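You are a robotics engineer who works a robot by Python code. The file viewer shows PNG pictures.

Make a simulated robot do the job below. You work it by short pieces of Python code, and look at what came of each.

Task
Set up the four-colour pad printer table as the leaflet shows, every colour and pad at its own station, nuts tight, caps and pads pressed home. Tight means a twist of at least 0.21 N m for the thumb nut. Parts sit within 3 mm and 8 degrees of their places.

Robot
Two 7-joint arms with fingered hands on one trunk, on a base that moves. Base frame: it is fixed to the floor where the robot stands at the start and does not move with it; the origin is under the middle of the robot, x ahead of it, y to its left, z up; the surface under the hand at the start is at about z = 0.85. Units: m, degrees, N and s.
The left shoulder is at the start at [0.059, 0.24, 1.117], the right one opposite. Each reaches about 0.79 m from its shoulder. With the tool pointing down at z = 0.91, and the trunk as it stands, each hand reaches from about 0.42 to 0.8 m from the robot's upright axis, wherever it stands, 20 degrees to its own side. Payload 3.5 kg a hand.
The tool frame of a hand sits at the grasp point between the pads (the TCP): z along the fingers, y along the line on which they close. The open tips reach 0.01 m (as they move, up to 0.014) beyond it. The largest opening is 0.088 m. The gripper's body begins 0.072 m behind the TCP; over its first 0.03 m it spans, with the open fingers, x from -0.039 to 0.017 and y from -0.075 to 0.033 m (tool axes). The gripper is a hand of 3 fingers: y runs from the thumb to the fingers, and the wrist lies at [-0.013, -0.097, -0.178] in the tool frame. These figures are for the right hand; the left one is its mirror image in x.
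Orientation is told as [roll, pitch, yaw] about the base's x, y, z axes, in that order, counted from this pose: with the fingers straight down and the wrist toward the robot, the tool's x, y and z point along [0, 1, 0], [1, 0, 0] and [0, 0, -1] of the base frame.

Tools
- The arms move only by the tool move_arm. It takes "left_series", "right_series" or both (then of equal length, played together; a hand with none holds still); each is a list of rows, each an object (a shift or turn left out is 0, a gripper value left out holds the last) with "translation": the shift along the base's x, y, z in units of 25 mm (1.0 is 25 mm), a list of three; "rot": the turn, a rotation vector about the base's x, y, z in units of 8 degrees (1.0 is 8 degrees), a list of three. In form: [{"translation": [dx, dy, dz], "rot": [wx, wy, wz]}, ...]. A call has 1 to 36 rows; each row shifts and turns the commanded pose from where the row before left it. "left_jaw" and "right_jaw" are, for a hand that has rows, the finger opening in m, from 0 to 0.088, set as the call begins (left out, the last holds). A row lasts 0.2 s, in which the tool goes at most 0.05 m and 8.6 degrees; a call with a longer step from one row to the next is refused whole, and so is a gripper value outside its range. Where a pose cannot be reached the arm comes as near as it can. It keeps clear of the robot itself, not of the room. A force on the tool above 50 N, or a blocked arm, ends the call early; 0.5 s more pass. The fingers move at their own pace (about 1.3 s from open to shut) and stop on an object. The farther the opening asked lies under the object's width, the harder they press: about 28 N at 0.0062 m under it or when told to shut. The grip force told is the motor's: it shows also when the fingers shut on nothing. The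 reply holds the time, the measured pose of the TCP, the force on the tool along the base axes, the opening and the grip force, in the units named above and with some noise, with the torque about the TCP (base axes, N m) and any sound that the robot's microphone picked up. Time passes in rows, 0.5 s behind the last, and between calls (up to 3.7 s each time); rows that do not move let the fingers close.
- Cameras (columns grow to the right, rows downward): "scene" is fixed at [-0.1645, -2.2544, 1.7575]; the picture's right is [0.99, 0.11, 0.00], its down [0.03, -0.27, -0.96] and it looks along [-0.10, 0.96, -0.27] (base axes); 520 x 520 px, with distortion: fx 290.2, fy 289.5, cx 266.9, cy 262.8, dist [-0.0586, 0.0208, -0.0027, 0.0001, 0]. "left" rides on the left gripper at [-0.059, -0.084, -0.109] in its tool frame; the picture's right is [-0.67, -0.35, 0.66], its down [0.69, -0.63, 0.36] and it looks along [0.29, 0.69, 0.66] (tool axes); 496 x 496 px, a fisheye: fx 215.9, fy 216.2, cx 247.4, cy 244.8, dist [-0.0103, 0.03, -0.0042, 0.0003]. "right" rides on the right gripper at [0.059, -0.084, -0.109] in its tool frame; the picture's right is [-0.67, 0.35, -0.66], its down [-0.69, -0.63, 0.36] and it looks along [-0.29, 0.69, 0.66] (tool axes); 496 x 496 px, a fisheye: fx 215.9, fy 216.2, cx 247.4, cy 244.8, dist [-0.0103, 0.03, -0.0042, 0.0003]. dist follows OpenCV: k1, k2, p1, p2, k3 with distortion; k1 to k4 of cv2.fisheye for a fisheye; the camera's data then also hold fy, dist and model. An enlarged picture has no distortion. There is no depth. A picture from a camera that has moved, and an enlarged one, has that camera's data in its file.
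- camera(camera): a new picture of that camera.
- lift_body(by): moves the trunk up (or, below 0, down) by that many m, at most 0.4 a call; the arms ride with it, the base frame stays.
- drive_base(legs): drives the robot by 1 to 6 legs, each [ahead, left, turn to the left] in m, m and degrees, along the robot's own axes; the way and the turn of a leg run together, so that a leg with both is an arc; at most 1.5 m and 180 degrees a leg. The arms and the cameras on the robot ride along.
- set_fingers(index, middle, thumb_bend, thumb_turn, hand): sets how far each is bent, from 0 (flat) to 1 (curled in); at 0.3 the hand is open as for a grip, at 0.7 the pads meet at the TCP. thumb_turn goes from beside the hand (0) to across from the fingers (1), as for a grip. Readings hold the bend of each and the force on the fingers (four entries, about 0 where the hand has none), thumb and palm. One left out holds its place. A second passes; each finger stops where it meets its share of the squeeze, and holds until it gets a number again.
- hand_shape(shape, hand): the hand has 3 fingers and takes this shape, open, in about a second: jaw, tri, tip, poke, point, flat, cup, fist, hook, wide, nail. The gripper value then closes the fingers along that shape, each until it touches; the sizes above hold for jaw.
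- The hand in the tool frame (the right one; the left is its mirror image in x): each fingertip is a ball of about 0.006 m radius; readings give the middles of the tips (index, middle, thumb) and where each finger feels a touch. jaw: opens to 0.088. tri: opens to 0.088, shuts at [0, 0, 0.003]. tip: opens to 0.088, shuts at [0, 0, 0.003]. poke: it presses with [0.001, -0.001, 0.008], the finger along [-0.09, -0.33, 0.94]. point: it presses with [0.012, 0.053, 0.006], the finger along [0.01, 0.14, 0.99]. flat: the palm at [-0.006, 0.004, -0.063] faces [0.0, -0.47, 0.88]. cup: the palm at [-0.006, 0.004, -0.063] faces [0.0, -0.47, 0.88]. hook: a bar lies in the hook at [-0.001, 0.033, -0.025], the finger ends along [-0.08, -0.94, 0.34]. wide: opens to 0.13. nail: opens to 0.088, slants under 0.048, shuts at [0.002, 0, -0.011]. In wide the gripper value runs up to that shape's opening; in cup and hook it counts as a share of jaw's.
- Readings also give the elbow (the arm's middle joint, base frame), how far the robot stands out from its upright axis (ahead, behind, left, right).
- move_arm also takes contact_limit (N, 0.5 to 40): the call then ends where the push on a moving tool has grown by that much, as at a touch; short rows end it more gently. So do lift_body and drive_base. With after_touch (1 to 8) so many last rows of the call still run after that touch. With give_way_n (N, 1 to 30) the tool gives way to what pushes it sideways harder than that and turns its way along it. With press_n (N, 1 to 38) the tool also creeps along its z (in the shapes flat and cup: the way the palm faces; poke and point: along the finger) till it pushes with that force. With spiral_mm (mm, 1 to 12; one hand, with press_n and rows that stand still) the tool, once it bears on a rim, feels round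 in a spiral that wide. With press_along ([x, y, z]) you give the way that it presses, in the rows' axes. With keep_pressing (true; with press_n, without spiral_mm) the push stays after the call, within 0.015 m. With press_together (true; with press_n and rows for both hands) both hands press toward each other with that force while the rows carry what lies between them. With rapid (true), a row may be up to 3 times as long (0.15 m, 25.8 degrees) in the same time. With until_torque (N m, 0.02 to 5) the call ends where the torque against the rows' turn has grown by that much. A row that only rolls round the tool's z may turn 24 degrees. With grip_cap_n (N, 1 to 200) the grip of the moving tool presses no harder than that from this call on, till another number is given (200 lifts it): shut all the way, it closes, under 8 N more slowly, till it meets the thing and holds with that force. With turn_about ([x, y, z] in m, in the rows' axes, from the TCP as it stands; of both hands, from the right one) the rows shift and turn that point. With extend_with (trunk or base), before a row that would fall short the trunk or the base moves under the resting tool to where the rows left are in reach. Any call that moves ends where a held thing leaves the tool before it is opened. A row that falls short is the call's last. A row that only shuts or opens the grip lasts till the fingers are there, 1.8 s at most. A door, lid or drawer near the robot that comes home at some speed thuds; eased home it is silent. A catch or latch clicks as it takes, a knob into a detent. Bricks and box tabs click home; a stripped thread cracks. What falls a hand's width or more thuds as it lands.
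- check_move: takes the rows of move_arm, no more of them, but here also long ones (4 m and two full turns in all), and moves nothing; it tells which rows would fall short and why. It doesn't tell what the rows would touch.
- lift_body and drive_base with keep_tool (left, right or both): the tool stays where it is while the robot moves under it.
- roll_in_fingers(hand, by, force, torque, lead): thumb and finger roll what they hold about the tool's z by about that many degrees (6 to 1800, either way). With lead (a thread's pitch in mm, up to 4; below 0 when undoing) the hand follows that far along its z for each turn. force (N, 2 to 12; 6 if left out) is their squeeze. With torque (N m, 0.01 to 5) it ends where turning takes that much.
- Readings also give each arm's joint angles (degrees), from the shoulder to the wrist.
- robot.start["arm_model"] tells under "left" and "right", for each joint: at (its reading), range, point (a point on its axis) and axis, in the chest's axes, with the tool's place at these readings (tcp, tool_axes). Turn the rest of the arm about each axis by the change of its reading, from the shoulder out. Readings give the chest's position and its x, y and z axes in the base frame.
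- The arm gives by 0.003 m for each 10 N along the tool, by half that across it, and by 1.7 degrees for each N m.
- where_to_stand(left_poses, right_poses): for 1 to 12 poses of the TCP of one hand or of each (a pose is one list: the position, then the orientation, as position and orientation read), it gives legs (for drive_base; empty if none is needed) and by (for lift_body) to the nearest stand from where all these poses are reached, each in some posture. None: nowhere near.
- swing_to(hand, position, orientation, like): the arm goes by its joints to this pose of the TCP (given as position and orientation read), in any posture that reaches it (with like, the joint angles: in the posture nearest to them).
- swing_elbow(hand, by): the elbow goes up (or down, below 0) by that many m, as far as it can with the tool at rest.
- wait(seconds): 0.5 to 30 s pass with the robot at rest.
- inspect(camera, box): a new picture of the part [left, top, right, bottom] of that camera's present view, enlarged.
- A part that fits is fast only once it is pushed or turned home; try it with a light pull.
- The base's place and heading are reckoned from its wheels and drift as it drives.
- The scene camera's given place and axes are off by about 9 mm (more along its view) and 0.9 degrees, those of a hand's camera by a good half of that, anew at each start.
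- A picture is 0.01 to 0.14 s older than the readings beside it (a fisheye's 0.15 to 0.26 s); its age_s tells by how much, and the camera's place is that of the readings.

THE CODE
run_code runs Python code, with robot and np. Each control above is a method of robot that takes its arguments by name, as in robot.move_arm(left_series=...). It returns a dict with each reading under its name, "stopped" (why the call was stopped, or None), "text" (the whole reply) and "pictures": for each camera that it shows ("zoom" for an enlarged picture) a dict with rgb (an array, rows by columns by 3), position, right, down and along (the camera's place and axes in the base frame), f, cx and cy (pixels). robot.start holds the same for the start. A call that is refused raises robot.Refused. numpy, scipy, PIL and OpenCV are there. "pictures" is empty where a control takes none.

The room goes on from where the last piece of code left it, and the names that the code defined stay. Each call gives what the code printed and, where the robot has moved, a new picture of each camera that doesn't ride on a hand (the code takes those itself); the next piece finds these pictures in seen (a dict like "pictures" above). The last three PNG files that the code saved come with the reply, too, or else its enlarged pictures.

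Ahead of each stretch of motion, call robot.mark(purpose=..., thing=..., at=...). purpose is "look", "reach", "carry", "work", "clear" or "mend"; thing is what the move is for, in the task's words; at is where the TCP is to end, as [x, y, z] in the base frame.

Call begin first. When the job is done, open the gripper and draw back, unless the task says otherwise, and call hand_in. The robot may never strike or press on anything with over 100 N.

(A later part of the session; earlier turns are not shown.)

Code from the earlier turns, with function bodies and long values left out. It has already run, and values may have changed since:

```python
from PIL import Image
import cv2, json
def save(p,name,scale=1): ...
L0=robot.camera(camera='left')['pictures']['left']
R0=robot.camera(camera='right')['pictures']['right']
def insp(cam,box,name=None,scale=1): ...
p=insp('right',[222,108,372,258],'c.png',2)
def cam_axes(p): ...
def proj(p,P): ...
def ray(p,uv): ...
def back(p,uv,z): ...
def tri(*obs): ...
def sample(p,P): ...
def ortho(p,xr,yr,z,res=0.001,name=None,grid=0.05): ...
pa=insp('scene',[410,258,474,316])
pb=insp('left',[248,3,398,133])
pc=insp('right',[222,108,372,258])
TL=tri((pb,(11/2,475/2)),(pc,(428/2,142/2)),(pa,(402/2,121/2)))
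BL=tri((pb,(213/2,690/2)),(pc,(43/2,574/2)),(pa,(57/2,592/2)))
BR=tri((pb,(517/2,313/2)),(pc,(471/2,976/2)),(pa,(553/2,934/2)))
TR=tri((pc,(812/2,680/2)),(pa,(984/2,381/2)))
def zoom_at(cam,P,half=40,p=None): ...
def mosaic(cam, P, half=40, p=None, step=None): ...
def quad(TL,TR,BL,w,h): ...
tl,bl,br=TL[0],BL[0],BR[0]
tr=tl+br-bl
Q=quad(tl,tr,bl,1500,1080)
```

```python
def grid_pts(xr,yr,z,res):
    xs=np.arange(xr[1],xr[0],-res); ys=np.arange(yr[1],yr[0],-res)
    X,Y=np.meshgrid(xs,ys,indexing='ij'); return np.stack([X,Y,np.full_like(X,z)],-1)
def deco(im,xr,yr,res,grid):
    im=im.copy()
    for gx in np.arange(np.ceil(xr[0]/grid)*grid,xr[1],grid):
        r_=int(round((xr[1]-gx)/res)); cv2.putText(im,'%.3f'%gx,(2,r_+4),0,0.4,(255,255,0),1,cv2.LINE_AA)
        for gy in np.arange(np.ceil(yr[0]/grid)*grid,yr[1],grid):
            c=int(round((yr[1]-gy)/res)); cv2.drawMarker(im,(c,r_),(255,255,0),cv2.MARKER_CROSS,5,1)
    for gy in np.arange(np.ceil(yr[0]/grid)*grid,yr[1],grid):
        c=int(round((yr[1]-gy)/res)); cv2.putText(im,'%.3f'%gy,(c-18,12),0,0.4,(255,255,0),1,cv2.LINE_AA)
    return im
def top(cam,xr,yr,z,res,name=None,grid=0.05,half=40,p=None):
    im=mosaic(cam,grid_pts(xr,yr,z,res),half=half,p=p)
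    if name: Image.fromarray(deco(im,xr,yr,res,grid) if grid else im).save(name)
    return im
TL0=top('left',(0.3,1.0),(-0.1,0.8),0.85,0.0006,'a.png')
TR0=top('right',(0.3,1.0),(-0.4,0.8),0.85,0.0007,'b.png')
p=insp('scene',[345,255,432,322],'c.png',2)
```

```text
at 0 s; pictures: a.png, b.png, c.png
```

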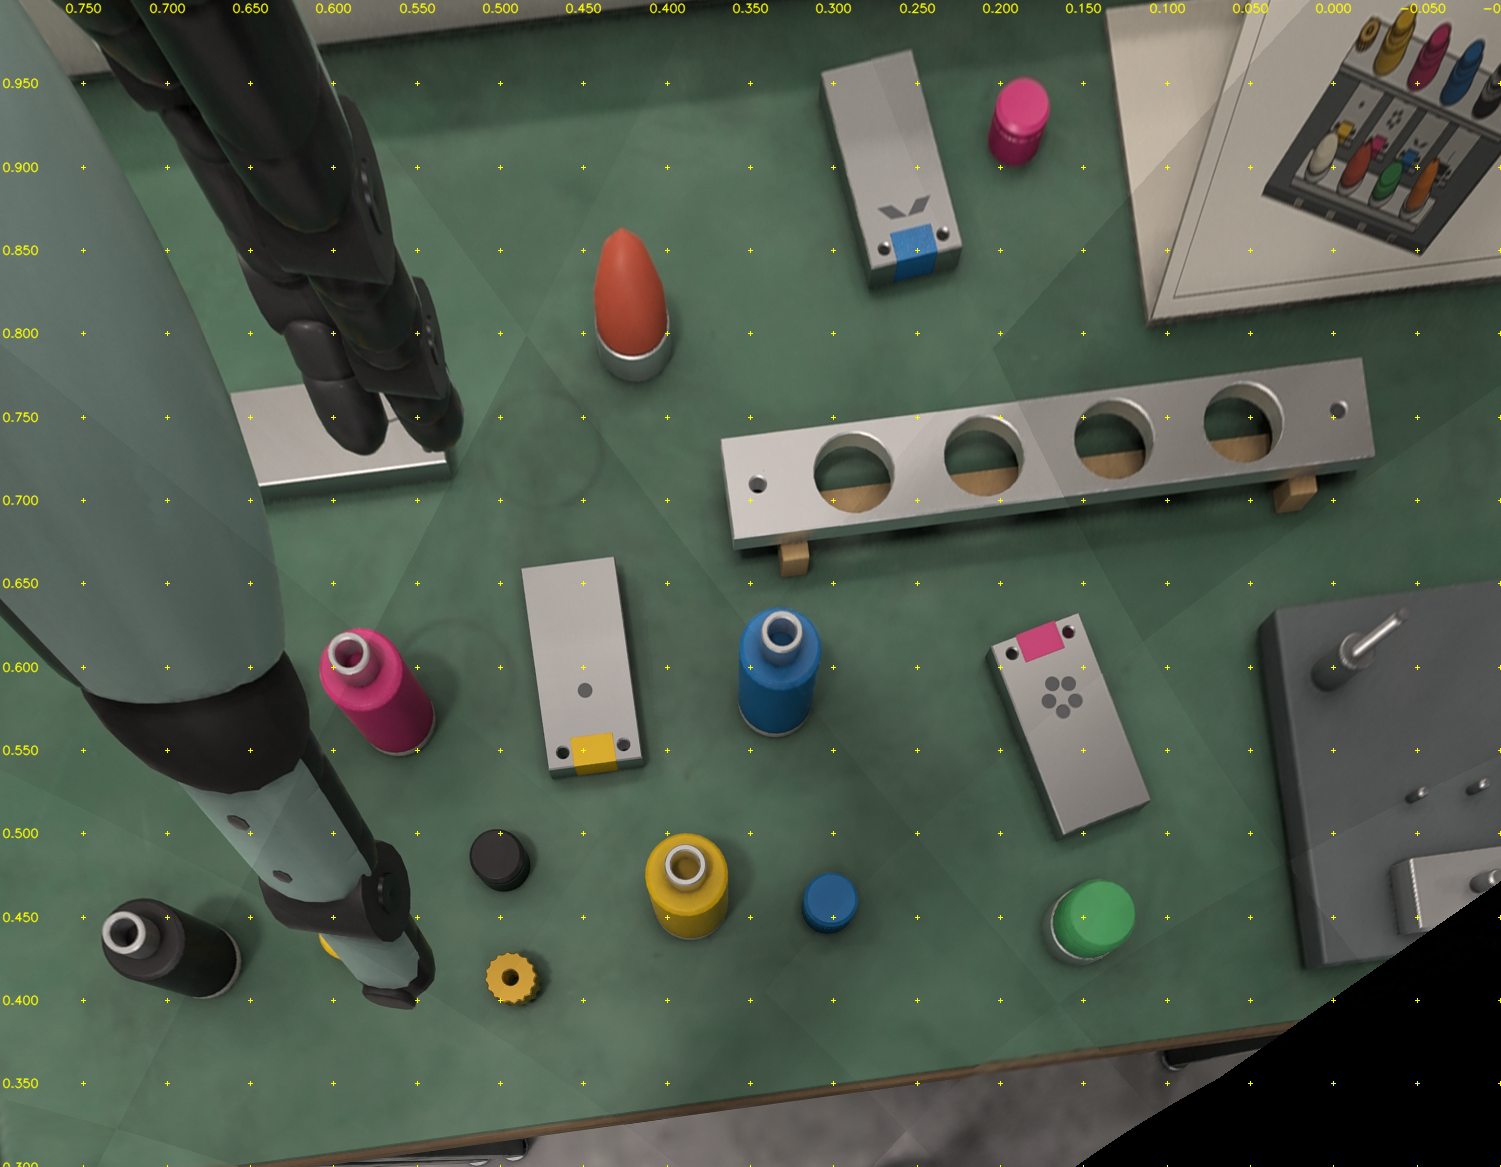

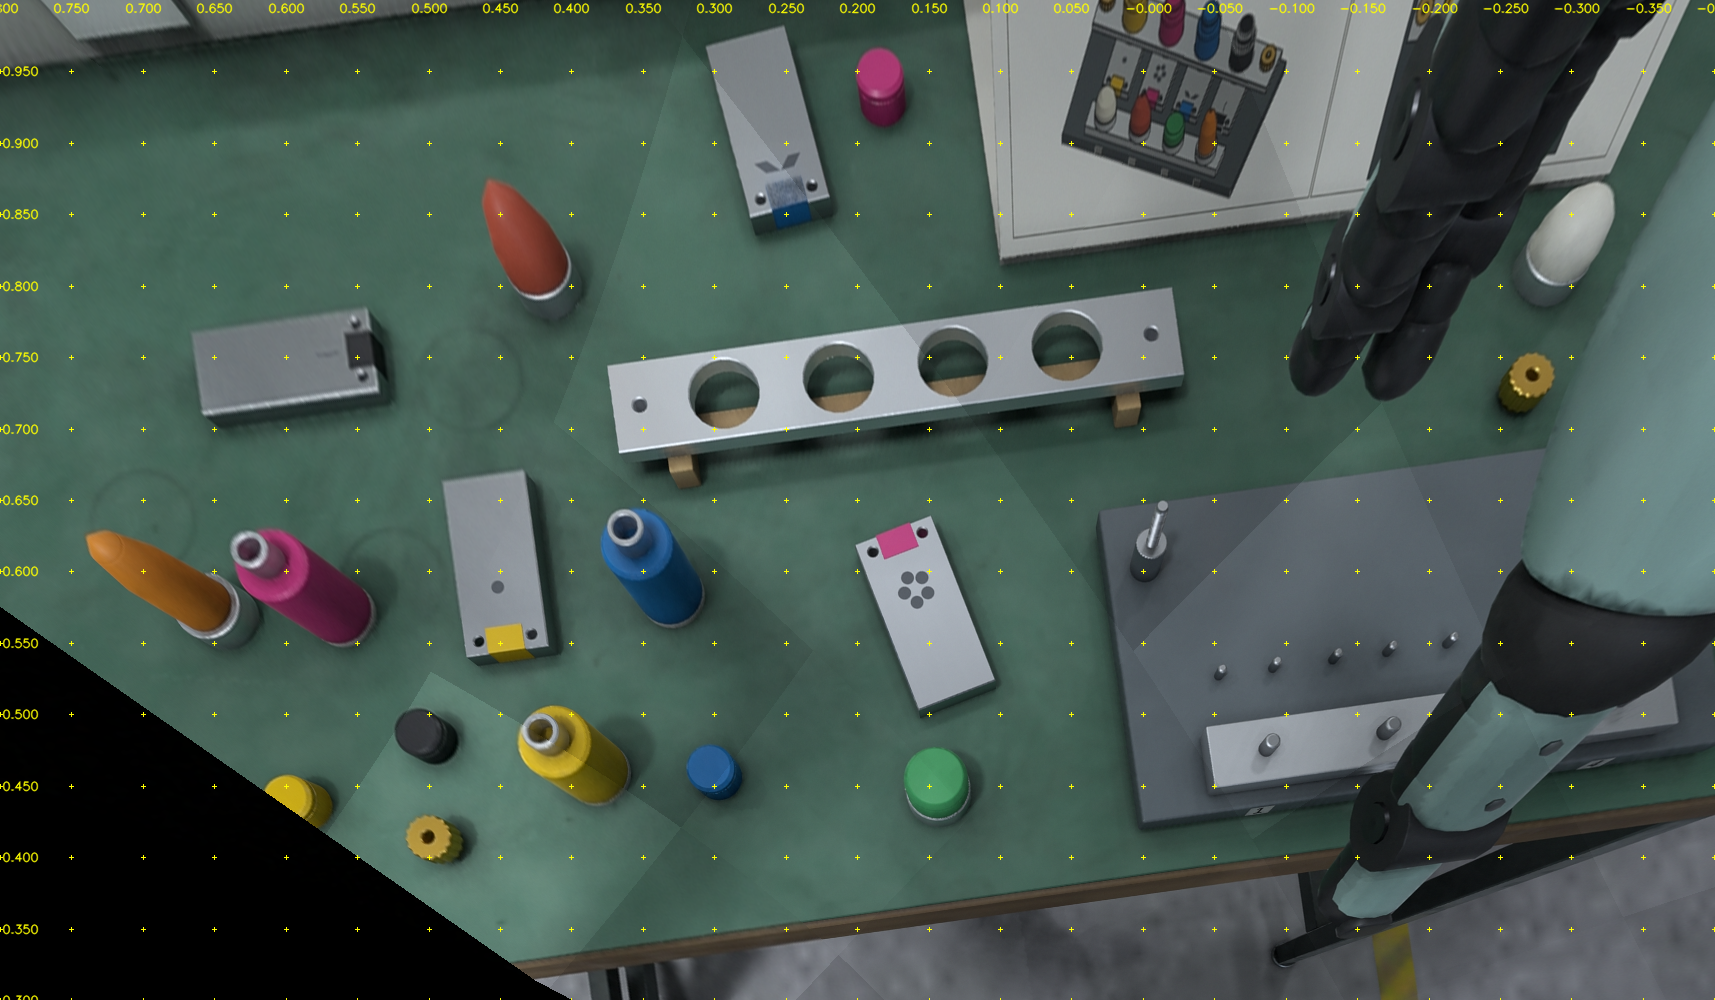

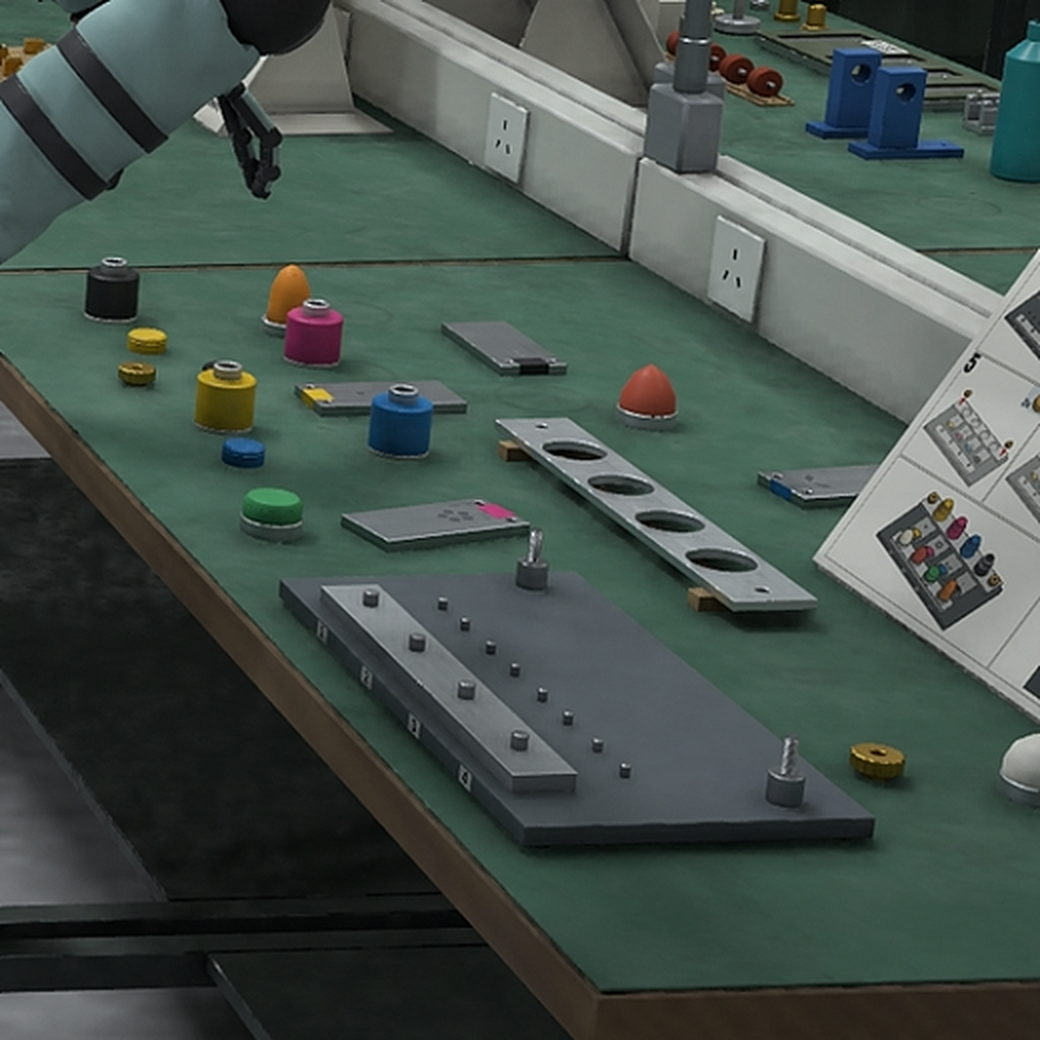

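```python
p=insp('scene',[270,215,470,415],'a.png',2)
def wts(l=None,r=None):
    kw={}
    if l: kw['left_poses']=l
    if r: kw['right_poses']=r
    try:
        o=robot.where_to_stand(**kw); return o['text']
    except Exception as e: return 'ERR '+str(e)
z=0.858
print('Y',wts(l=[[0.598,0.449,z,0,0,-83],[0.575,-0.075,z+.012,0,0,-82]]))
print('M L 110->-82',wts(l=[[0.565,0.157,z,0,0,110],[0.586,-0.153,z+.012,0,0,-82]]))
print('M L -70->98',wts(l=[[0.565,0.157,z,0,0,-70],[0.586,-0.153,z+.012,0,0,98]]))
print('M R -70->98',wts(r=[[0.565,0.157,z,0,0,-70],[0.586,-0.153,z+.012,0,0,98]]))
print('M R 110->-82',wts(r=[[0.565,0.157,z,0,0,110],[0.586,-0.153,z+.012,0,0,-82]]))
print('B L',wts(l=[[0.895,0.26,z,0,0,-75],[0.597,-0.23,z+.012,0,0,-82]]))
print('B L only',wts(l=[[0.895,0.26,z,0,0,-75]]))
print('B R only',wts(r=[[0.895,0.26,z,0,0,105]]))
print('K L',wts(l=[[0.74,0.59,z,0,0,8],[0.608,-0.307,z+.012,0,0,-82]]))
```

```text
Y legs: [[0.15, 0.075, 0.0]]
by: 0.0
M L 110->-82 legs: [[0.075, -0.075, 0.0]]
by: -0.1
M L -70->98 legs: [[0.15, -0.225, 0.0]]
by: 0.0
M R -70->98 legs: [[0.15, 0.15, 0.0]]
by: 0.0
M R 110->-82 legs: [[0.075, 0.075, 0.0]]
by: -0.1
B L legs: [[0.225, 0.075, 0.0], [0.0, 0.0, -30.0]]
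by: 0.0
B L only legs: [[0.225, 0.15, 0.0], [0.0, 0.0, -30.0]]
by: 0.0
B R only legs: [[0.225, 0.15, 0.0], [0.0, 0.0, 60.0]]
by: 0.0
K L legs: [[0.225, 0.0, 0.0], [0.0, 0.0, -30.0]]
by: 0.0
at 0 s; pictures: scene, a.png
```

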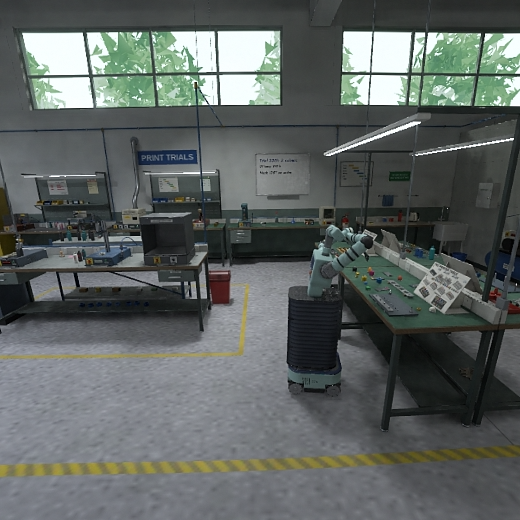

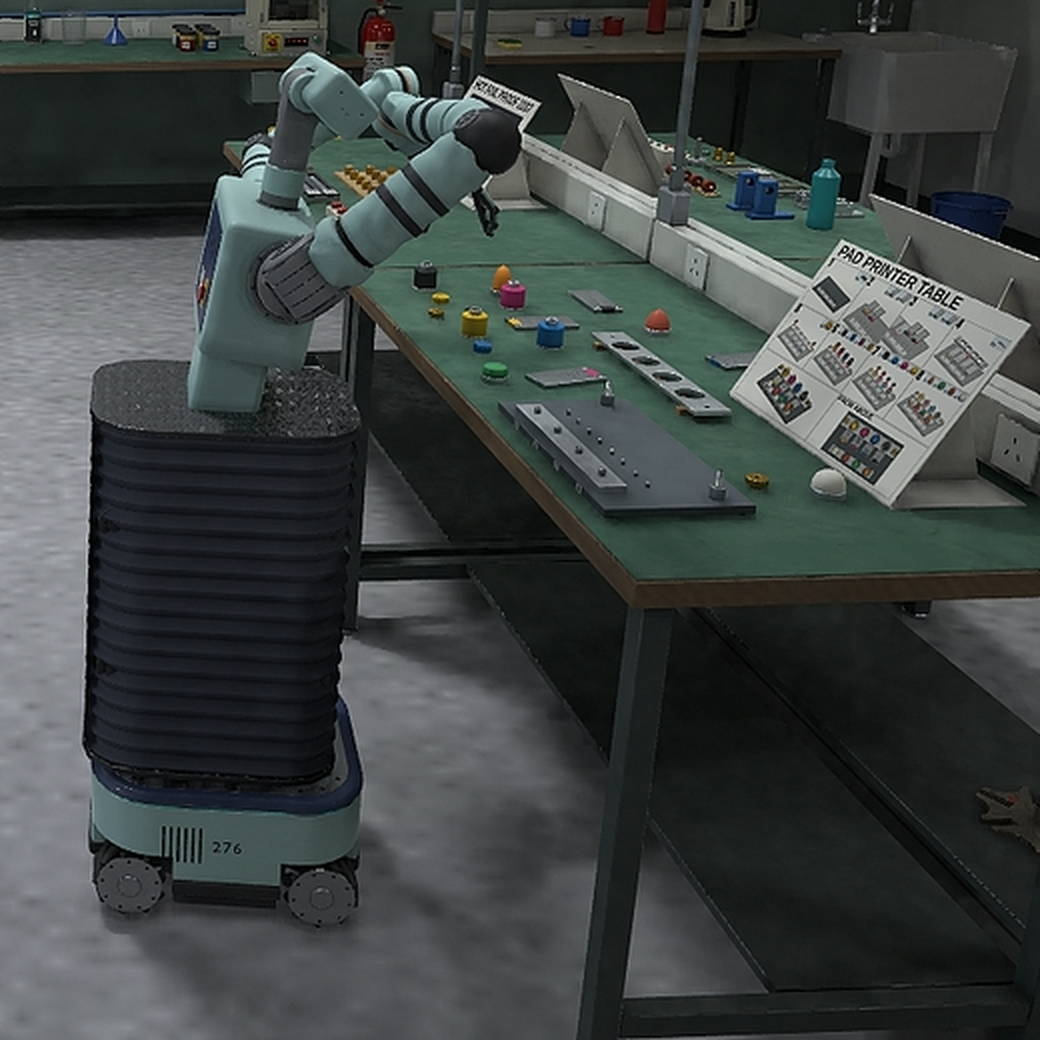

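```python
from scipy.spatial.transform import Rotation as Rot
from scipy.optimize import least_squares
pz=p
def at_y(p,uv,y):
    r=ray(p,uv); return p['position']+r*(y-p['position'][1])/r[1]
for uv in [(358,415),(92,395),(338,770),(362,800),(90,800),(305,370),(315,240)]:
    print(uv,at_y(pz,(uv[0]/2,uv[1]/2),-0.15).round(3))
for uv in [(72,737),(200,780),(300,840),(352,900),(358,930)]:
    print(uv,back(R0,(uv[0]/2,uv[1]/2),0.89).round(3))
for uv in [(135,668),(255,755)]:
    print(uv,back(R0,(uv[0]/2,uv[1]/2),0.25).round(3))
AM=robot.start['arm_model']
R00=np.array([[0,1,0],[1,0,0],[0,0,-1.]]).T
def Rof(o): return Rot.from_euler('xyz',o,degrees=True).as_matrix()@R00
def oof(R): return Rot.from_matrix(R@R00.T).as_euler('xyz',degrees=True)
def rod(a,t):
    K=np.array([[0,-a[2],a[1]],[a[2],0,-a[0]],[-a[1],a[0],0]]); return np.eye(3)+np.sin(t)*K+(1-np.cos(t))*K@K
AMn={h:dict(at=np.array(m['at']),rng=np.array(m['range']),pt=np.array(m['point']),ax=np.array(m['axis'])/np.linalg.norm(m['axis'],axis=1)[:,None],tcp=np.array(m['tcp']),R=np.array(m['tool_axes']).T) for h,m in AM.items()}
def fk(h,q,chest=None,full=False):
    m=AMn[h]; R=np.eye(3); t=np.zeros(3); pts=[];axs=[]
    for i in range(7):
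        pts.append(R@m['pt'][i]+t); axs.append(R@m['ax'][i])
        Ri=rod(m['ax'][i],np.radians(q[i]-m['at'][i])); ti=m['pt'][i]-Ri@m['pt'][i]
        t=R@ti+t; R=R@Ri
    P=R@m['tcp']+t; RT=R@m['R']; pts=np.array(pts); axs=np.array(axs)
    if chest is not None:
        c,C=chest; P=C@P+c; RT=C@RT; pts=pts@C.T+c; axs=axs@C.T
    return (P,RT,pts,axs) if full else (P,RT)
S=robot.start
def chest_of(s): return (np.array(s['chest position']),np.array(s['chest axes']).T)
for h in('left','right'):
    P,RT,pts,axs=fk(h,S[h+'_joint angles'],chest_of(S),True); print(P.round(4),oof(RT).round(1),S[h+'_position']); print(pts.round(3)); print(axs.round(3))
```

```text
(358, 415) [ 0.186 -0.15   0.9  ]
(92, 395) [-0.219 -0.15   0.916]
(338, 770) [ 0.197 -0.15   0.274]
(362, 800) [ 0.239 -0.15   0.22 ]
(90, 800) [-0.207 -0.15   0.185]
(305, 370) [ 0.102 -0.15   0.97 ]
(315, 240) [ 0.105 -0.15   1.175]
(72, 737) [0.164 0.131 0.89 ]
(200, 780) [0.197 0.037 0.89 ]
(300, 840) [ 0.195 -0.056  0.89 ]
(352, 900) [ 0.162 -0.125  0.89 ]
(358, 930) [ 0.136 -0.144  0.89 ]
(135, 668) [0.203 0.164 0.25 ]
(255, 755) [ 0.21  -0.145  0.25 ]
[0.3905 0.4157 1.1265] [ 0.1 -0.1  0. ] [0.393, 0.4179, 1.124]
[[0.061 0.173 1.115]
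 [0.059 0.24  1.116]
 [0.058 0.33  1.121]
 [0.078 0.54  1.151]
 [0.154 0.521 1.206]
 [0.293 0.428 1.304]
 [0.327 0.428 1.26 ]]
[[-0.05  -0.955 -0.291]
 [ 0.963  0.031 -0.268]
 [ 0.016 -0.998 -0.059]
 [ 0.598  0.056 -0.799]
 [-0.718  0.48  -0.504]
 [-0.915 -0.397 -0.066]
 [-0.603 -0.001  0.798]]
[0.3377 0.0397 1.1461] [0.  0.  0.1] [0.339, 0.0417, 1.1459]
[[ 0.061 -0.173  1.115]
 [ 0.08  -0.23   1.146]
 [ 0.147 -0.246  1.204]
 [ 0.305 -0.252  1.347]
 [ 0.298 -0.157  1.352]
 [ 0.241  0.027  1.324]
 [ 0.274  0.027  1.28 ]]
[[ 0.051 -0.955  0.291]
 [ 0.622 -0.198 -0.758]
 [ 0.741 -0.167  0.651]
 [-0.669 -0.093  0.737]
 [-0.293  0.945 -0.146]
 [-0.354  0.282 -0.892]
 [ 0.601  0.001 -0.799]]
at 0 s; pictures: none, as the robot has not moved
```

```python
import time
def Rz(d): return Rot.from_euler('z',d,degrees=True).as_matrix()
c0,C0=chest_of(S); b0=np.array(S['robot x, y, heading'])
c_loc=Rz(-b0[2])@(c0-np.array([b0[0],b0[1],0])); C_loc=Rz(-b0[2])@C0
def chest_at(bx,by,hd,lift=0): return (Rz(hd)@c_loc+np.array([bx,by,lift]),Rz(hd)@C_loc)
def jac(h,q,chest):
    P,RT,pts,axs=fk(h,q,chest,True)
    return P,RT,np.vstack([np.cross(axs,P-pts).T,axs.T]),pts
def ik(h,P,R,chest,q0,it=60,null=0.15):
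    q=np.array(q0,float); rg=AMn[h]['rng']; mid=rg.mean(1); hw=(rg[:,1]-rg[:,0])/2
    for k in range(it):
        p,RT,J,pts=jac(h,q,chest)
        e=np.r_[P-p,0.3*Rot.from_matrix(R@RT.T).as_rotvec()]; J=J.copy(); J[3:]*=0.3
        n=np.linalg.norm(e)
        if n>0.08: e=e*0.08/n
        Ji=J.T@np.linalg.inv(J@J.T+1e-4*np.eye(6))
        g=-((q-mid)/hw)**5*null*(1 if k<it-6 else 0)
        dq=Ji@e+(np.eye(7)-np.linalg.pinv(J)@J)@g
        q=np.clip(q+np.degrees(np.clip(dq,-.3,.3)),rg[:,0]+1,rg[:,1]-1)
    p,RT,J,pts=jac(h,q,chest)
    err=np.linalg.norm(P-p)+0.3*np.linalg.norm(Rot.from_matrix(R@RT.T).as_rotvec())
    return q,err,pts
def margin(h,q):
    rg=AMn[h]['rng']; return float(np.min(np.minimum(q-rg[:,0],rg[:,1]-q)))
def follow(h,poses,chest,q0,step=0.04,astep=10,verbose=True):
    q=np.array(q0,float); P,R=fk(h,q,chest); o=oof(R); out=[]
    cur=np.r_[P,o]
    for nm,ps in poses:
        ps=np.array(ps,float); n=int(max(np.linalg.norm(ps[:3]-cur[:3])/step,np.abs(ps[3:]-cur[3:]).max()/astep,1))+1; worst=0; mm=999
        for i in range(1,n+1):
            x=cur+(ps-cur)*i/n; q,err,pts=ik(h,x[:3],Rof(x[3:]),chest,q,it=12); worst=max(worst,err); mm=min(mm,margin(h,q))
        cur=ps; out.append((nm,q.copy(),err,worst,mm))
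        if verbose: print('%-10s'%nm,q.round(0),'err %.3f worst %.3f minmarg %.0f'%(err,worst,mm),'elbow',pts[3].round(2))
    return out
qL=np.array(S['left_joint angles']); qR=np.array(S['right_joint angles'])
z=0.858
seq=[('Yp',[0.598,0.449,z,0,0,-83]),('Ys',[0.575,-0.075,z+.012,0,0,-82]),('Mp',[0.565,0.157,z,0,0,110]),('Ms',[0.586,-0.153,z+.012,0,0,-82]),
('Bp',[0.895,0.26,z,0,0,-75]),('Bs',[0.597,-0.23,z+.012,0,0,-82]),('Kp',[0.74,0.59,z,0,0,8]),('Ks',[0.608,-0.307,z+.012,0,0,-82]),
('barp',[0.72,0.17,0.875,0,0,8]),('bars',[0.625,-0.185,0.885,0,0,8]),('n1p',[0.41,0.49,z,0,0,0]),('n1s',[0.6,-0.005,0.9,0,0,-45]),('n2p',[0.72,-0.26,z,0,0,-45]),('n2s',[0.65,-0.355,0.9,0,0,-55])]
for st in [(0.12,0.0,-45,0),(0.13,0.03,-55,0)]:
    ch=chest_at(*st); print(st,'shoulder',fk('left',qL,ch,True)[2][1].round(3)); follow('left',seq,ch,qL)
```

```text
(0.12, 0.0, -45, 0) shoulder [0.328 0.129 1.116]
Yp         [ -43.   46.   68.   74.  149. -129.  -52.] err 0.000 worst 0.000 minmarg 15 elbow [0.34 0.42 1.02]
Ys         [  6.  61.   2. 136.  89. -85.  30.] err 0.000 worst 0.000 minmarg 6 elbow [0.53 0.3  0.97]
Mp         [  80.  113. -103.  139.  127. -112.  171.] err 0.350 worst 0.350 minmarg 1 elbow [0.55 0.31 1.21]
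Ms         [ 71.  87. -78. 129.  71. -44.  48.] err 0.000 worst 0.344 minmarg 1 elbow [0.63 0.21 1.15]
Bp         [  46.   76.  -14.    5.  141. -109.  -65.] err 0.034 worst 0.201 minmarg 1 elbow [0.62 0.22 1.08]
Bs         [160.  51. 146. 143.  14. -24. 141.] err 0.674 worst 2.111 minmarg 1 elbow [0.51 0.08 1.39]
Kp         [ 145.  111.  117.   51. -100.  -47.  171.] err 0.664 worst 0.664 minmarg 1 elbow [0.54 0.32 1.2 ]
Ks         [ 169.  146.  124.  143.  163. -147.  171.] err 1.445 worst 1.445 minmarg 1 elbow [0.49 0.34 1.03]
barp       [169.  83. 138. 127.  25. -38. 160.] err 0.004 worst 1.493 minmarg 1 elbow [0.55 0.23 1.32]
bars       [ 169.  118.  137.  143.  163. -163.  171.] err 1.100 worst 1.100 minmarg 1 elbow [0.55 0.32 1.16]
n1p        [ 144.  113.   76.  107.  -41. -109.  171.] err 0.407 worst 1.028 minmarg 1 elbow [0.52 0.34 1.2 ]
n1s        [169.  82. 146. 143.  14. -39. 132.] err 0.158 worst 0.372 minmarg 1 elbow [0.55 0.23 1.32]
n2p        [ 151.   96.  136.  143.  163. -163.  171.] err 1.474 worst 1.474 minmarg 1 elbow [0.57 0.27 1.25]
n2s        [169.   8. 146. 126. 163. -10.  41.] err 0.766 worst 1.428 minmarg 1 elbow [ 0.34 -0.06  1.4 ]
(0.13, 0.03, -55, 0) shoulder [0.357 0.121 1.116]
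Yp         [ -51.   34.   75.   77.  150. -130.  -52.] err 0.000 worst 0.000 minmarg 14 elbow [0.34 0.41 1.02]
Ys         [ -7.  54.  15. 142.  87. -91.  34.] err 0.000 worst 0.011 minmarg 1 elbow [0.54 0.29 0.95]
Mp         [-32. 146. -23. 141. 144. -34. 171.] err 0.179 worst 0.258 minmarg 1 elbow [0.59 0.11 1.3 ]
Ms         [-45. 135.  26. 128.  34. -20.  92.] err 0.000 worst 0.246 minmarg 1 elbow [0.62 0.13 1.26]
Bp         [ 12.  96. -64.  32. -16.  87.  50.] err 0.000 worst 0.000 minmarg 16 elbow [0.62 0.27 1.12]
Bs         [-51. 146.  34. 114.  40. -14.  93.] err 0.034 worst 0.034 minmarg 1 elbow [0.61 0.07 1.26]
Kp         [-32.  46.  96.  52.  82. -86. -10.] err 0.000 worst 0.000 minmarg 5 elbow [0.44 0.39 0.99]
Ks         [ 43.  45. -22. 105.  76. -92.  41.] err 0.000 worst 0.000 minmarg 5 elbow [0.61 0.06 0.95]
barp       [ -37.   48.   46.  134.   69. -104.   94.] err 0.000 worst 0.000 minmarg 5 elbow [0.44 0.39 0.99]
bars       [  92.   70.  -92.  123.  101. -119.  171.] err 0.040 worst 0.040 minmarg 1 elbow [0.66 0.05 1.17]
n1p        [  66.  146. -146.  143.  -65. -146.  171.] err 1.123 worst 1.123 minmarg 1 elbow [0.46 0.35 1.27]
n1s        [169.  74. 144. 143.  -3. -45. 159.] err 0.112 worst 1.344 minmarg 1 elbow [0.57 0.15 1.35]
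n2p        [ 169.  121.  134.  143.  163. -163.  171.] err 1.246 worst 1.246 minmarg 1 elbow [0.6  0.28 1.15]
n2s        [ 169.  115.  140.  143.  163. -163.  171.] err 1.274 worst 1.289 minmarg 1 elbow [0.61 0.27 1.18]
at 0 s; pictures: none, as the robot has not moved
```

```python
def pk1(a,p,q):
    u=p-a*(a@p); v=q-a*(a@q); return np.arctan2(a@np.cross(u,v),u@v)
def pk2(a1,a2,p,q):
    # R1 R2 p = q
    d=a1@a2; al=(d*(a2@p)-a1@q)/(d*d-1); be=(d*(a1@q)-a2@p)/(d*d-1); cr=np.cross(a1,a2)
    g2=(p@p-al*al-be*be-2*al*be*d)/(cr@cr)
    if g2<0: return []
    out=[]
    for s in(1,-1):
        c=al*a1+be*a2+s*np.sqrt(g2)*cr; out.append((pk1(a1,c,q),pk1(a2,p,c)))
    return out
def three(a1,a2,a3,R):
    out=[]
    for t1,t2 in pk2(a1,a2,a3,R@a3):
        M=(rod(a1,t1)@rod(a2,t2)).T@R; x=np.cross(a3,[0.3,0.5,0.81]); out.append((t1,t2,pk1(a3,x,M@x)))
    return out
def wrap(h,q,idx):
    rg=AMn[h]['rng'][idx]; mid=rg.mean(-1); return (q-mid+180)%360-180+mid
def aik(h,P,R,chest,n=36,elmin=None):
    m=AMn[h]; c,C=chest; P=C.T@(np.array(P)-c); R=C.T@R; ax=m['ax']; pt=m['pt']
    Rt=R@m['R'].T; W=P+Rt@(pt[5]-m['tcp']); S0=pt[1]; E=pt[3]; W0=pt[5]
    d=np.linalg.norm(W-S0); a=ax[3]; u=W0-E; v=S0-E; up=u-a*(a@u); vp=v-a*(a@v); d2=d*d-(a@(u-v))**2
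    cs=(up@up+vp@vp-d2)/(2*np.linalg.norm(up)*np.linalg.norm(vp))
    if abs(cs)>1: return []
    t0=pk1(a,up,vp); sols=[]
    for t4 in (t0+np.arccos(cs),t0-np.arccos(cs)):
        q4=wrap(h,m['at'][3]+np.degrees(t4),3)
        if not(m['rng'][3,0]<=q4<=m['rng'][3,1]): continue
        R4=rod(a,t4); w=E+R4@u-S0; w/=np.linalg.norm(w); tg=(W-S0)/d
        k=np.cross(w,tg); Rb=rod(k/np.linalg.norm(k),np.arctan2(np.linalg.norm(k),w@tg))
        for sw in np.linspace(0,2*np.pi,n,endpoint=False):
            R3=rod(tg,sw)@Rb; el=C@(S0+R3@(E-S0))+c
            if elmin is not None and el[2]<elmin: continue
            for t123 in three(ax[0],ax[1],ax[2],R3):
                q123=wrap(h,m['at'][:3]+np.degrees(t123),slice(0,3))
                if (q123<m['rng'][:3,0]).any() or (q123>m['rng'][:3,1]).any(): continue
                for t567 in three(ax[4],ax[5],ax[6],(R3@R4).T@Rt):
                    q=np.r_[q123,q4,wrap(h,m['at'][4:]+np.degrees(t567),slice(4,7))]
                    mg=margin(h,q)
                    if mg>0: sols.append((mg,q,el))
    return sorted(sols,key=lambda s:-s[0])
def yawmap(h,P,ch,br=None,yaws=range(-180,180,15)):
    s=''
    for y in yaws:
        so=aik(h,P,Rof([0,0,y]),ch,n=24,elmin=0.98)
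        if br is not None: so=[x for x in so if np.sign(x[1][5])==br]
        s+=('%4d'%so[0][0] if so else '   .')
    return s
pts_={'Yp':[0.598,0.449],'Mp':[0.565,0.157],'Bp':[0.895,0.26],'Kp':[0.74,0.59],'S1':[0.575,-0.075],'S2':[0.586,-0.153],'S4':[0.608,-0.307],'bar':[0.72,0.17],'n2':[0.72,-0.26],'Kc':[0.425,0.68],'Gp':[0.445,0.147]}
for st in [(0.12,0.05,-45,0),(0.12,0.05,-45,0.1)]:
    ch=chest_at(*st); print(st); print('     '+''.join('%4d'%y for y in range(-180,180,15)))
    for k,v in pts_.items(): print('%-4s-'%k+yawmap('left',v+[0.86],ch,-1))
```

```text
(0.12, 0.05, -45, 0)
     -180-165-150-135-120-105 -90 -75 -60 -45 -30 -15   0  15  30  45  60  75  90 105 120 135 150 165
Yp  -  29  18   2  12  20  26  26  29  35  36  35  28  23  18  14  12  12  14  18  23  29  33  32  31
Mp  -  11  13  16  19  16  12   7   2   .   .   .   .   .   .   .   .   .   1   6  11  15  17  16  19
Bp  -   .   .   .   .   .   .   .  19  44  57  67  66  63  62  63  57  47  51  45  23   .   .   .   .
Kp  -   .   .   .   .   .   .   .   .   .   .  27  47  42  33  33  34  36  39  43  39  47  26   .   .
S1  -  13  21  29  34  28  22  16  12   8   7   7   9   .   5  18  26  26  20  12   6   3   2   6   8
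S2  -  15  24  30  39  42  35  29  25  22  21  22  25   8   7  17  21  22  14   6   1   0   9  11  12
S4  -   .   .  19  44  52  61  66  61  58  58  60  46  32  20  15  13   .   .   .   .   .   .   .   .
bar -  11  19  19  17  21  29  38  37  30  25  20  16  15  15  17  16  16  17  21  27  27  31  15   0
n2  -   .   .   .   .  25  46  58  66  70  67  68  63  50  39  33   .   .   .   .   .   .   .   .   .
Kc  -  16  29   8   .   .   .   .   .   .  19  25  23  19  23  27  30  11  11  35  42  28  17   1   2
Gp  -   .   .   .   .   .   .   .   .   .   .   .   .   .   .   .   .   .   .   .   .   .   .   .   .
(0.12, 0.05, -45, 0.1)
     -180-165-150-135-120-105 -90 -75 -60 -45 -30 -15   0  15  30  45  60  75  90 105 120 135 150 165
Yp  -  22  21  18  16  19  22  28  32  38  37  35  33  31  27  23  22  22  23  27  30  31  31  39  29
Mp  -  28  29  31  28  25  21  17  12   8   4   1   .   .   .   0   3   7  11  16  20  24  27  30  28
Bp  -   .   .   .   .   .   .   .   .  24  45  56  64  69  70  69  64  57  46  27   .   .   .   .   .
Kp  -   .   .   .   .   .   .   .   .   .   .   .  30  47  55  58  59  60  62  57  47  30   .   .   .
S1  -  29  36  44  43  37  31  25  21  18  16  16  18  20   2  18  27  31  34  27  22  19  18  20  23
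S2  -  30  40  47  55  50  43  38  33  31  30  31  33  23   .   9  19  27  30  23  20  16  17  19  26
S4  -   .   .   .  24  45  56  61  62  61  58  54  47  38  28  22   .   .   .   .   .   .   .   .   .
bar -  16  22  23  28  35  44  52  45  39  33  29  25  24  24  26  27  17  18  21  26  34  28  21  18
n2  -   .   .   .   .   .  28  46  56  61  64  63  58  51  40   .   .   .   .   .   .   .   .   .   .
Kc  -  17  22   .   .   .   .   .   .   .   .  17  31  33  33  35  38  29  30  41  33  34  40  34  29
Gp  -   9   9   7   6   3   1   .   .   .   .   .   .   .   .   .   .   .   .   1   3   6   7   9   9
at 0 s; pictures: none, as the robot has not moved
```

```python
ch=chest_at(0.12,0.05,-45,0.1)
for nm in ('Mp',):
  for y in list(range(-70,-270,-20))+[-250,110-20,70]:
    so=[x for x in aik('left',pts_[nm]+[0.86],Rof([0,0,y]),ch,n=18,elmin=0.98)]
    print(nm,y)
    for br in(-1,1):
        s2=[x for x in so if np.sign(x[1][5])==br]
        for x in s2[:3]: print('    ',round(x[0]),x[1].round(0),x[2].round(2))
```

```text
Mp -70
     11 [-40.  41.  24. 133.  84. -63. -12.] [0.33 0.44 1.07]
     11 [-48.  57.  19. 133.  78. -43.  -8.] [0.38 0.47 1.14]
     11 [  1. 112. -61. 133. -53. -24. 140.] [0.55 0.36 1.3 ]
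     11 [ -40.   41.   24.  133. -130.   63.  134.] [0.33 0.44 1.07]
     11 [ -48.   57.   19.  133. -124.   43.  150.] [0.38 0.47 1.14]
     11 [  1. 112. -61. 133. 115.  24. -52.] [0.55 0.36 1.3 ]
Mp -90
     17 [-35.  43.  25. 127. 102. -76. -31.] [0.36 0.44 1.06]
     17 [-43.  59.  20. 127. 102. -54. -36.] [0.4  0.46 1.13]
     17 [-26.  28.  32. 127. 104. -99. -26.] [0.33 0.39 1.  ]
     17 [ -35.   43.   25.  127. -120.   76.  106.] [0.36 0.44 1.06]
     17 [ -43.   59.   20.  127. -106.   54.  115.] [0.4  0.46 1.13]
     17 [  1. 112. -57. 127.  57.  14.  -3.] [0.55 0.36 1.3 ]
Mp -110
     23 [-29.  46.  24. 121. 115. -90. -43.] [0.39 0.43 1.05]
     23 [-36.  62.  18. 121. 117. -68. -52.] [0.43 0.45 1.13]
     23 [ -20.   31.   31.  121.  117. -114.  -34.] [0.36 0.38 0.99]
     23 [ -29.   46.   24.  121. -118.   90.   83.] [0.39 0.43 1.05]
     23 [ -36.   62.   18.  121. -101.   68.   90.] [0.43 0.45 1.13]
     23 [-28. 113. -25. 121.   1.  22.  35.] [0.56 0.35 1.3 ]
Mp -130
     28 [ -22.   50.   20.  116.  125. -105.  -51.] [0.42 0.41 1.05]
     28 [-28.  66.  13. 116. 126. -82. -63.] [0.46 0.43 1.12]
     28 [-33.  82.   6. 116. 132. -62. -76.] [0.5  0.43 1.19]
     28 [ -22.   50.   20.  116. -121.  105.   63.] [0.42 0.41 1.05]
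     28 [ -28.   66.   13.  116. -102.   82.   70.] [0.46 0.43 1.12]
     28 [-33.  82.   6. 116. -82.  62.  71.] [0.5  0.43 1.19]
Mp -150
     31 [ -15.   53.   15.  113.  132. -119.  -57.] [0.45 0.4  1.05]
     31 [-19.  69.   6. 113. 131. -96. -71.] [0.49 0.42 1.12]
     28 [-19.  85.  -6. 113. 136. -75. -84.] [0.53 0.4  1.19]
     31 [ -15.   53.   15.  113. -128.  119.   42.] [0.45 0.4  1.05]
     31 [ -19.   69.    6.  113. -106.   96.   52.] [0.49 0.42 1.12]
     31 [-19.  85.  -6. 113. -86.  75.  54.] [0.53 0.4  1.19]
Mp -170
     29 [ -10.   71.   -3.  111.  135. -108.  -77.] [0.52 0.39 1.12]
     27 [ -3.  87. -21. 111. 137. -86. -91.] [0.55 0.38 1.19]
     25 [  -8.   55.    8.  111.  139. -134.  -61.] [0.48 0.38 1.05]
     33 [ -10.   71.   -3.  111. -114.  108.   34.] [0.52 0.39 1.12]
     33 [ -3.  87. -21. 111. -93.  86.  39.] [0.55 0.38 1.19]
     33 [ 50.  98. -84. 111. -72.  68.  36.] [0.58 0.34 1.25]
Mp -190
     27 [ 15.  88. -38. 111. 137. -95. -98.] [0.57 0.36 1.19]
     27 [  -0.   73.  -12.  111.  137. -118.  -83.] [0.54 0.38 1.12]
     22 [  71.   94. -104.  111.  142.  -76. -113.] [0.6  0.31 1.25]
     33 [  -0.   73.  -12.  111. -123.  118.   17.] [0.54 0.38 1.12]
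     33 [  15.   88.  -38.  111. -101.   95.   25.] [0.57 0.36 1.19]
     33 [  71.   94. -104.  111.  -80.   76.   25.] [0.6  0.31 1.25]
Mp -210
     30 [  30.   87.  -53.  113.  134. -102. -104.] [0.59 0.33 1.19]
     27 [  82.   89. -114.  113.  137.  -81. -118.] [0.61 0.29 1.25]
     27 [   8.   74.  -22.  113.  137. -127.  -89.] [0.55 0.36 1.12]
     31 [  30.   87.  -53.  113. -110.  102.   12.] [0.59 0.33 1.19]
     31 [  82.   89. -114.  113.  -90.   81.   15.] [0.61 0.29 1.25]
     30 [   8.   74.  -22.  113. -134.  127.    1.] [0.55 0.36 1.12]
Mp -230
     27 [  15.   75.  -30.  117.  134. -135.  -96.] [0.56 0.34 1.12]
     27 [  42.   86.  -67.  117.  128. -108. -111.] [0.6  0.32 1.19]
     26 [  89.   85. -121.  117.  129.  -85. -124.] [0.62 0.26 1.25]
     27 [  42.   86.  -67.  117. -120.  108.    0.] [0.6  0.32 1.19]
     26 [  89.   85. -121.  117. -100.   85.    7.] [0.62 0.26 1.25]
     18 [  15.   75.  -30.  117. -146.  135.  -16.] [0.56 0.34 1.12]
Mp -250
     22 [  19.   76.  -38.  122.  129. -140. -103.] [0.57 0.33 1.13]
     22 [  51.   85.  -77.  122.  121. -111. -118.] [0.6 0.3 1.2]
     21 [  93.   81. -126.  122.  120.  -87. -129.] [0.62 0.24 1.26]
     22 [  51.   85.  -77.  122. -131.  111.  -10.] [0.6 0.3 1.2]
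     21 [  93.   81. -126.  122. -111.   87.    0.] [0.62 0.24 1.26]
     6 [  19.   76.  -38.  122. -158.  140.  -31.] [0.57 0.33 1.13]
Mp -250
     22 [  19.   76.  -38.  122.  129. -140. -103.] [0.57 0.33 1.13]
     22 [  51.   85.  -77.  122.  121. -111. -118.] [0.6 0.3 1.2]
     21 [  93.   81. -126.  122.  120.  -87. -129.] [0.62 0.24 1.26]
     22 [  51.   85.  -77.  122. -131.  111.  -10.] [0.6 0.3 1.2]
     21 [  93.   81. -126.  122. -111.   87.    0.] [0.62 0.24 1.26]
     6 [  19.   76.  -38.  122. -158.  140.  -31.] [0.57 0.33 1.13]
Mp 90
     16 [  22.   76.  -44.  128.  121. -143. -113.] [0.58 0.33 1.13]
     16 [  57.   84.  -85.  128.  112. -114. -125.] [0.61 0.29 1.2 ]
     16 [  96.   78. -130.  128.  108.  -90. -133.] [0.62 0.23 1.26]
     16 [  57.   84.  -85.  128. -144.  114.  -21.] [0.61 0.29 1.2 ]
     16 [  96.   78. -130.  128. -125.   90.   -6.] [0.62 0.23 1.26]
     1 [ 108.  -20.  146.  128.   70.   46. -129.] [ 0.37 -0.12  1.18]
Mp 70
     10 [  20.   77.  -47.  134.  108. -144. -127.] [0.57 0.34 1.13]
     10 [  58.   84.  -90.  134.  100. -117. -134.] [0.61 0.29 1.2 ]
     10 [  96.   77. -133.  134.   95.  -94. -137.] [0.62 0.22 1.26]
     10 [  96.   77. -133.  134. -141.   94.  -13.] [0.62 0.22 1.26]
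     6 [  58.   84.  -90.  134. -158.  117.  -33.] [0.61 0.29 1.2 ]
at 0 s; pictures: none, as the robot has not moved
```

```python
import pickle
K6=6
def _dirs(p,k):
    W=p['rgb'].shape[0]*k; u=(np.arange(W)+.5)/k-.5
    x=(u[None,:]-p['cx'])/p['f']; y=(u[:,None]-p['cy'])/p['fy']; x,y=np.broadcast_arrays(x,y)
    td=np.hypot(x,y); d=p['dist']; T=np.linspace(0,1.8,4000); TD=T*(1+d[0]*T**2+d[1]*T**4+d[2]*T**6+d[3]*T**8)
    th=np.interp(td,TD,T); s=np.sin(th)/np.maximum(td,1e-9)
    return np.stack([x*s,y*s,np.cos(th)],-1).astype(np.float32)
DIRS=_dirs(L0,K6)
VIEWS={}
def snap(cam,name=None,pts=None,pad=25):
    r=robot.camera(camera=cam); p=r['pictures'][cam]; W=496
    big=cv2.resize(np.asarray(p['rgb']).astype(np.uint8),(W*K6,W*K6),interpolation=cv2.INTER_CUBIC)
    st=62; want=None
    if pts is not None: want=proj(p,np.asarray(pts,float).reshape(-1,3))
    for a in range(8):
        for b in range(8):
            u0,v0=a*st,b*st; uc,vc=u0+st/2,v0+st/2
            if np.hypot(uc-247.4,vc-244.8)>262: continue
            if want is not None and not ((np.abs(want[:,0]-uc)<st/2+pad)&(np.abs(want[:,1]-vc)<st/2+pad)).any(): continue
            try: z=insp(cam,[max(u0-3,0),max(v0-3,0),min(u0+st+3,W),min(v0+st+3,W)])
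            except Exception as e: continue
            D=DIRS[v0*K6:(v0+st)*K6,u0*K6:(u0+st)*K6]; zz=np.maximum(D[...,2],1e-3)
            mx=(z['f']*D[...,0]/zz+z['cx']).astype(np.float32); my=(z.get('fy',z['f'])*D[...,1]/zz+z['cy']).astype(np.float32)
            H_,W_=z['rgb'].shape[:2]; ok=(mx>=0)&(mx<=W_-1)&(my>=0)&(my<=H_-1)
            t=cv2.remap(np.asarray(z['rgb']).astype(np.uint8),mx,my,cv2.INTER_CUBIC)
            big[v0*K6:(v0+st)*K6,u0*K6:(u0+st)*K6][ok]=t[ok]
    v=dict(p); v['rgb']=big; v['f']=p['f']*K6; v['fy']=p['fy']*K6; v['cx']=(p['cx']+.5)*K6-.5; v['cy']=(p['cy']+.5)*K6-.5
    v['cam']=cam; v['raw']={k:np.array(p[k]) for k in('position','right','down','along')}; v['reading']={k:x for k,x in r.items() if k!='pictures'}
    if name: VIEWS[name]=v
    return v
t=time.time(); vL=snap('left','L0'); print(time.time()-t); vR=snap('right','R0')
print(vL['reading'].keys())
ortho(vR,(-0.05,0.45),(-0.3,0.3),0.9,0.001,'a.png')
save(vL,'b.png',0.4)
```

```text
44.07492160797119
dict_keys(['stopped', 'text', 'taken'])
at 0 s; pictures: a.png, b.png
```

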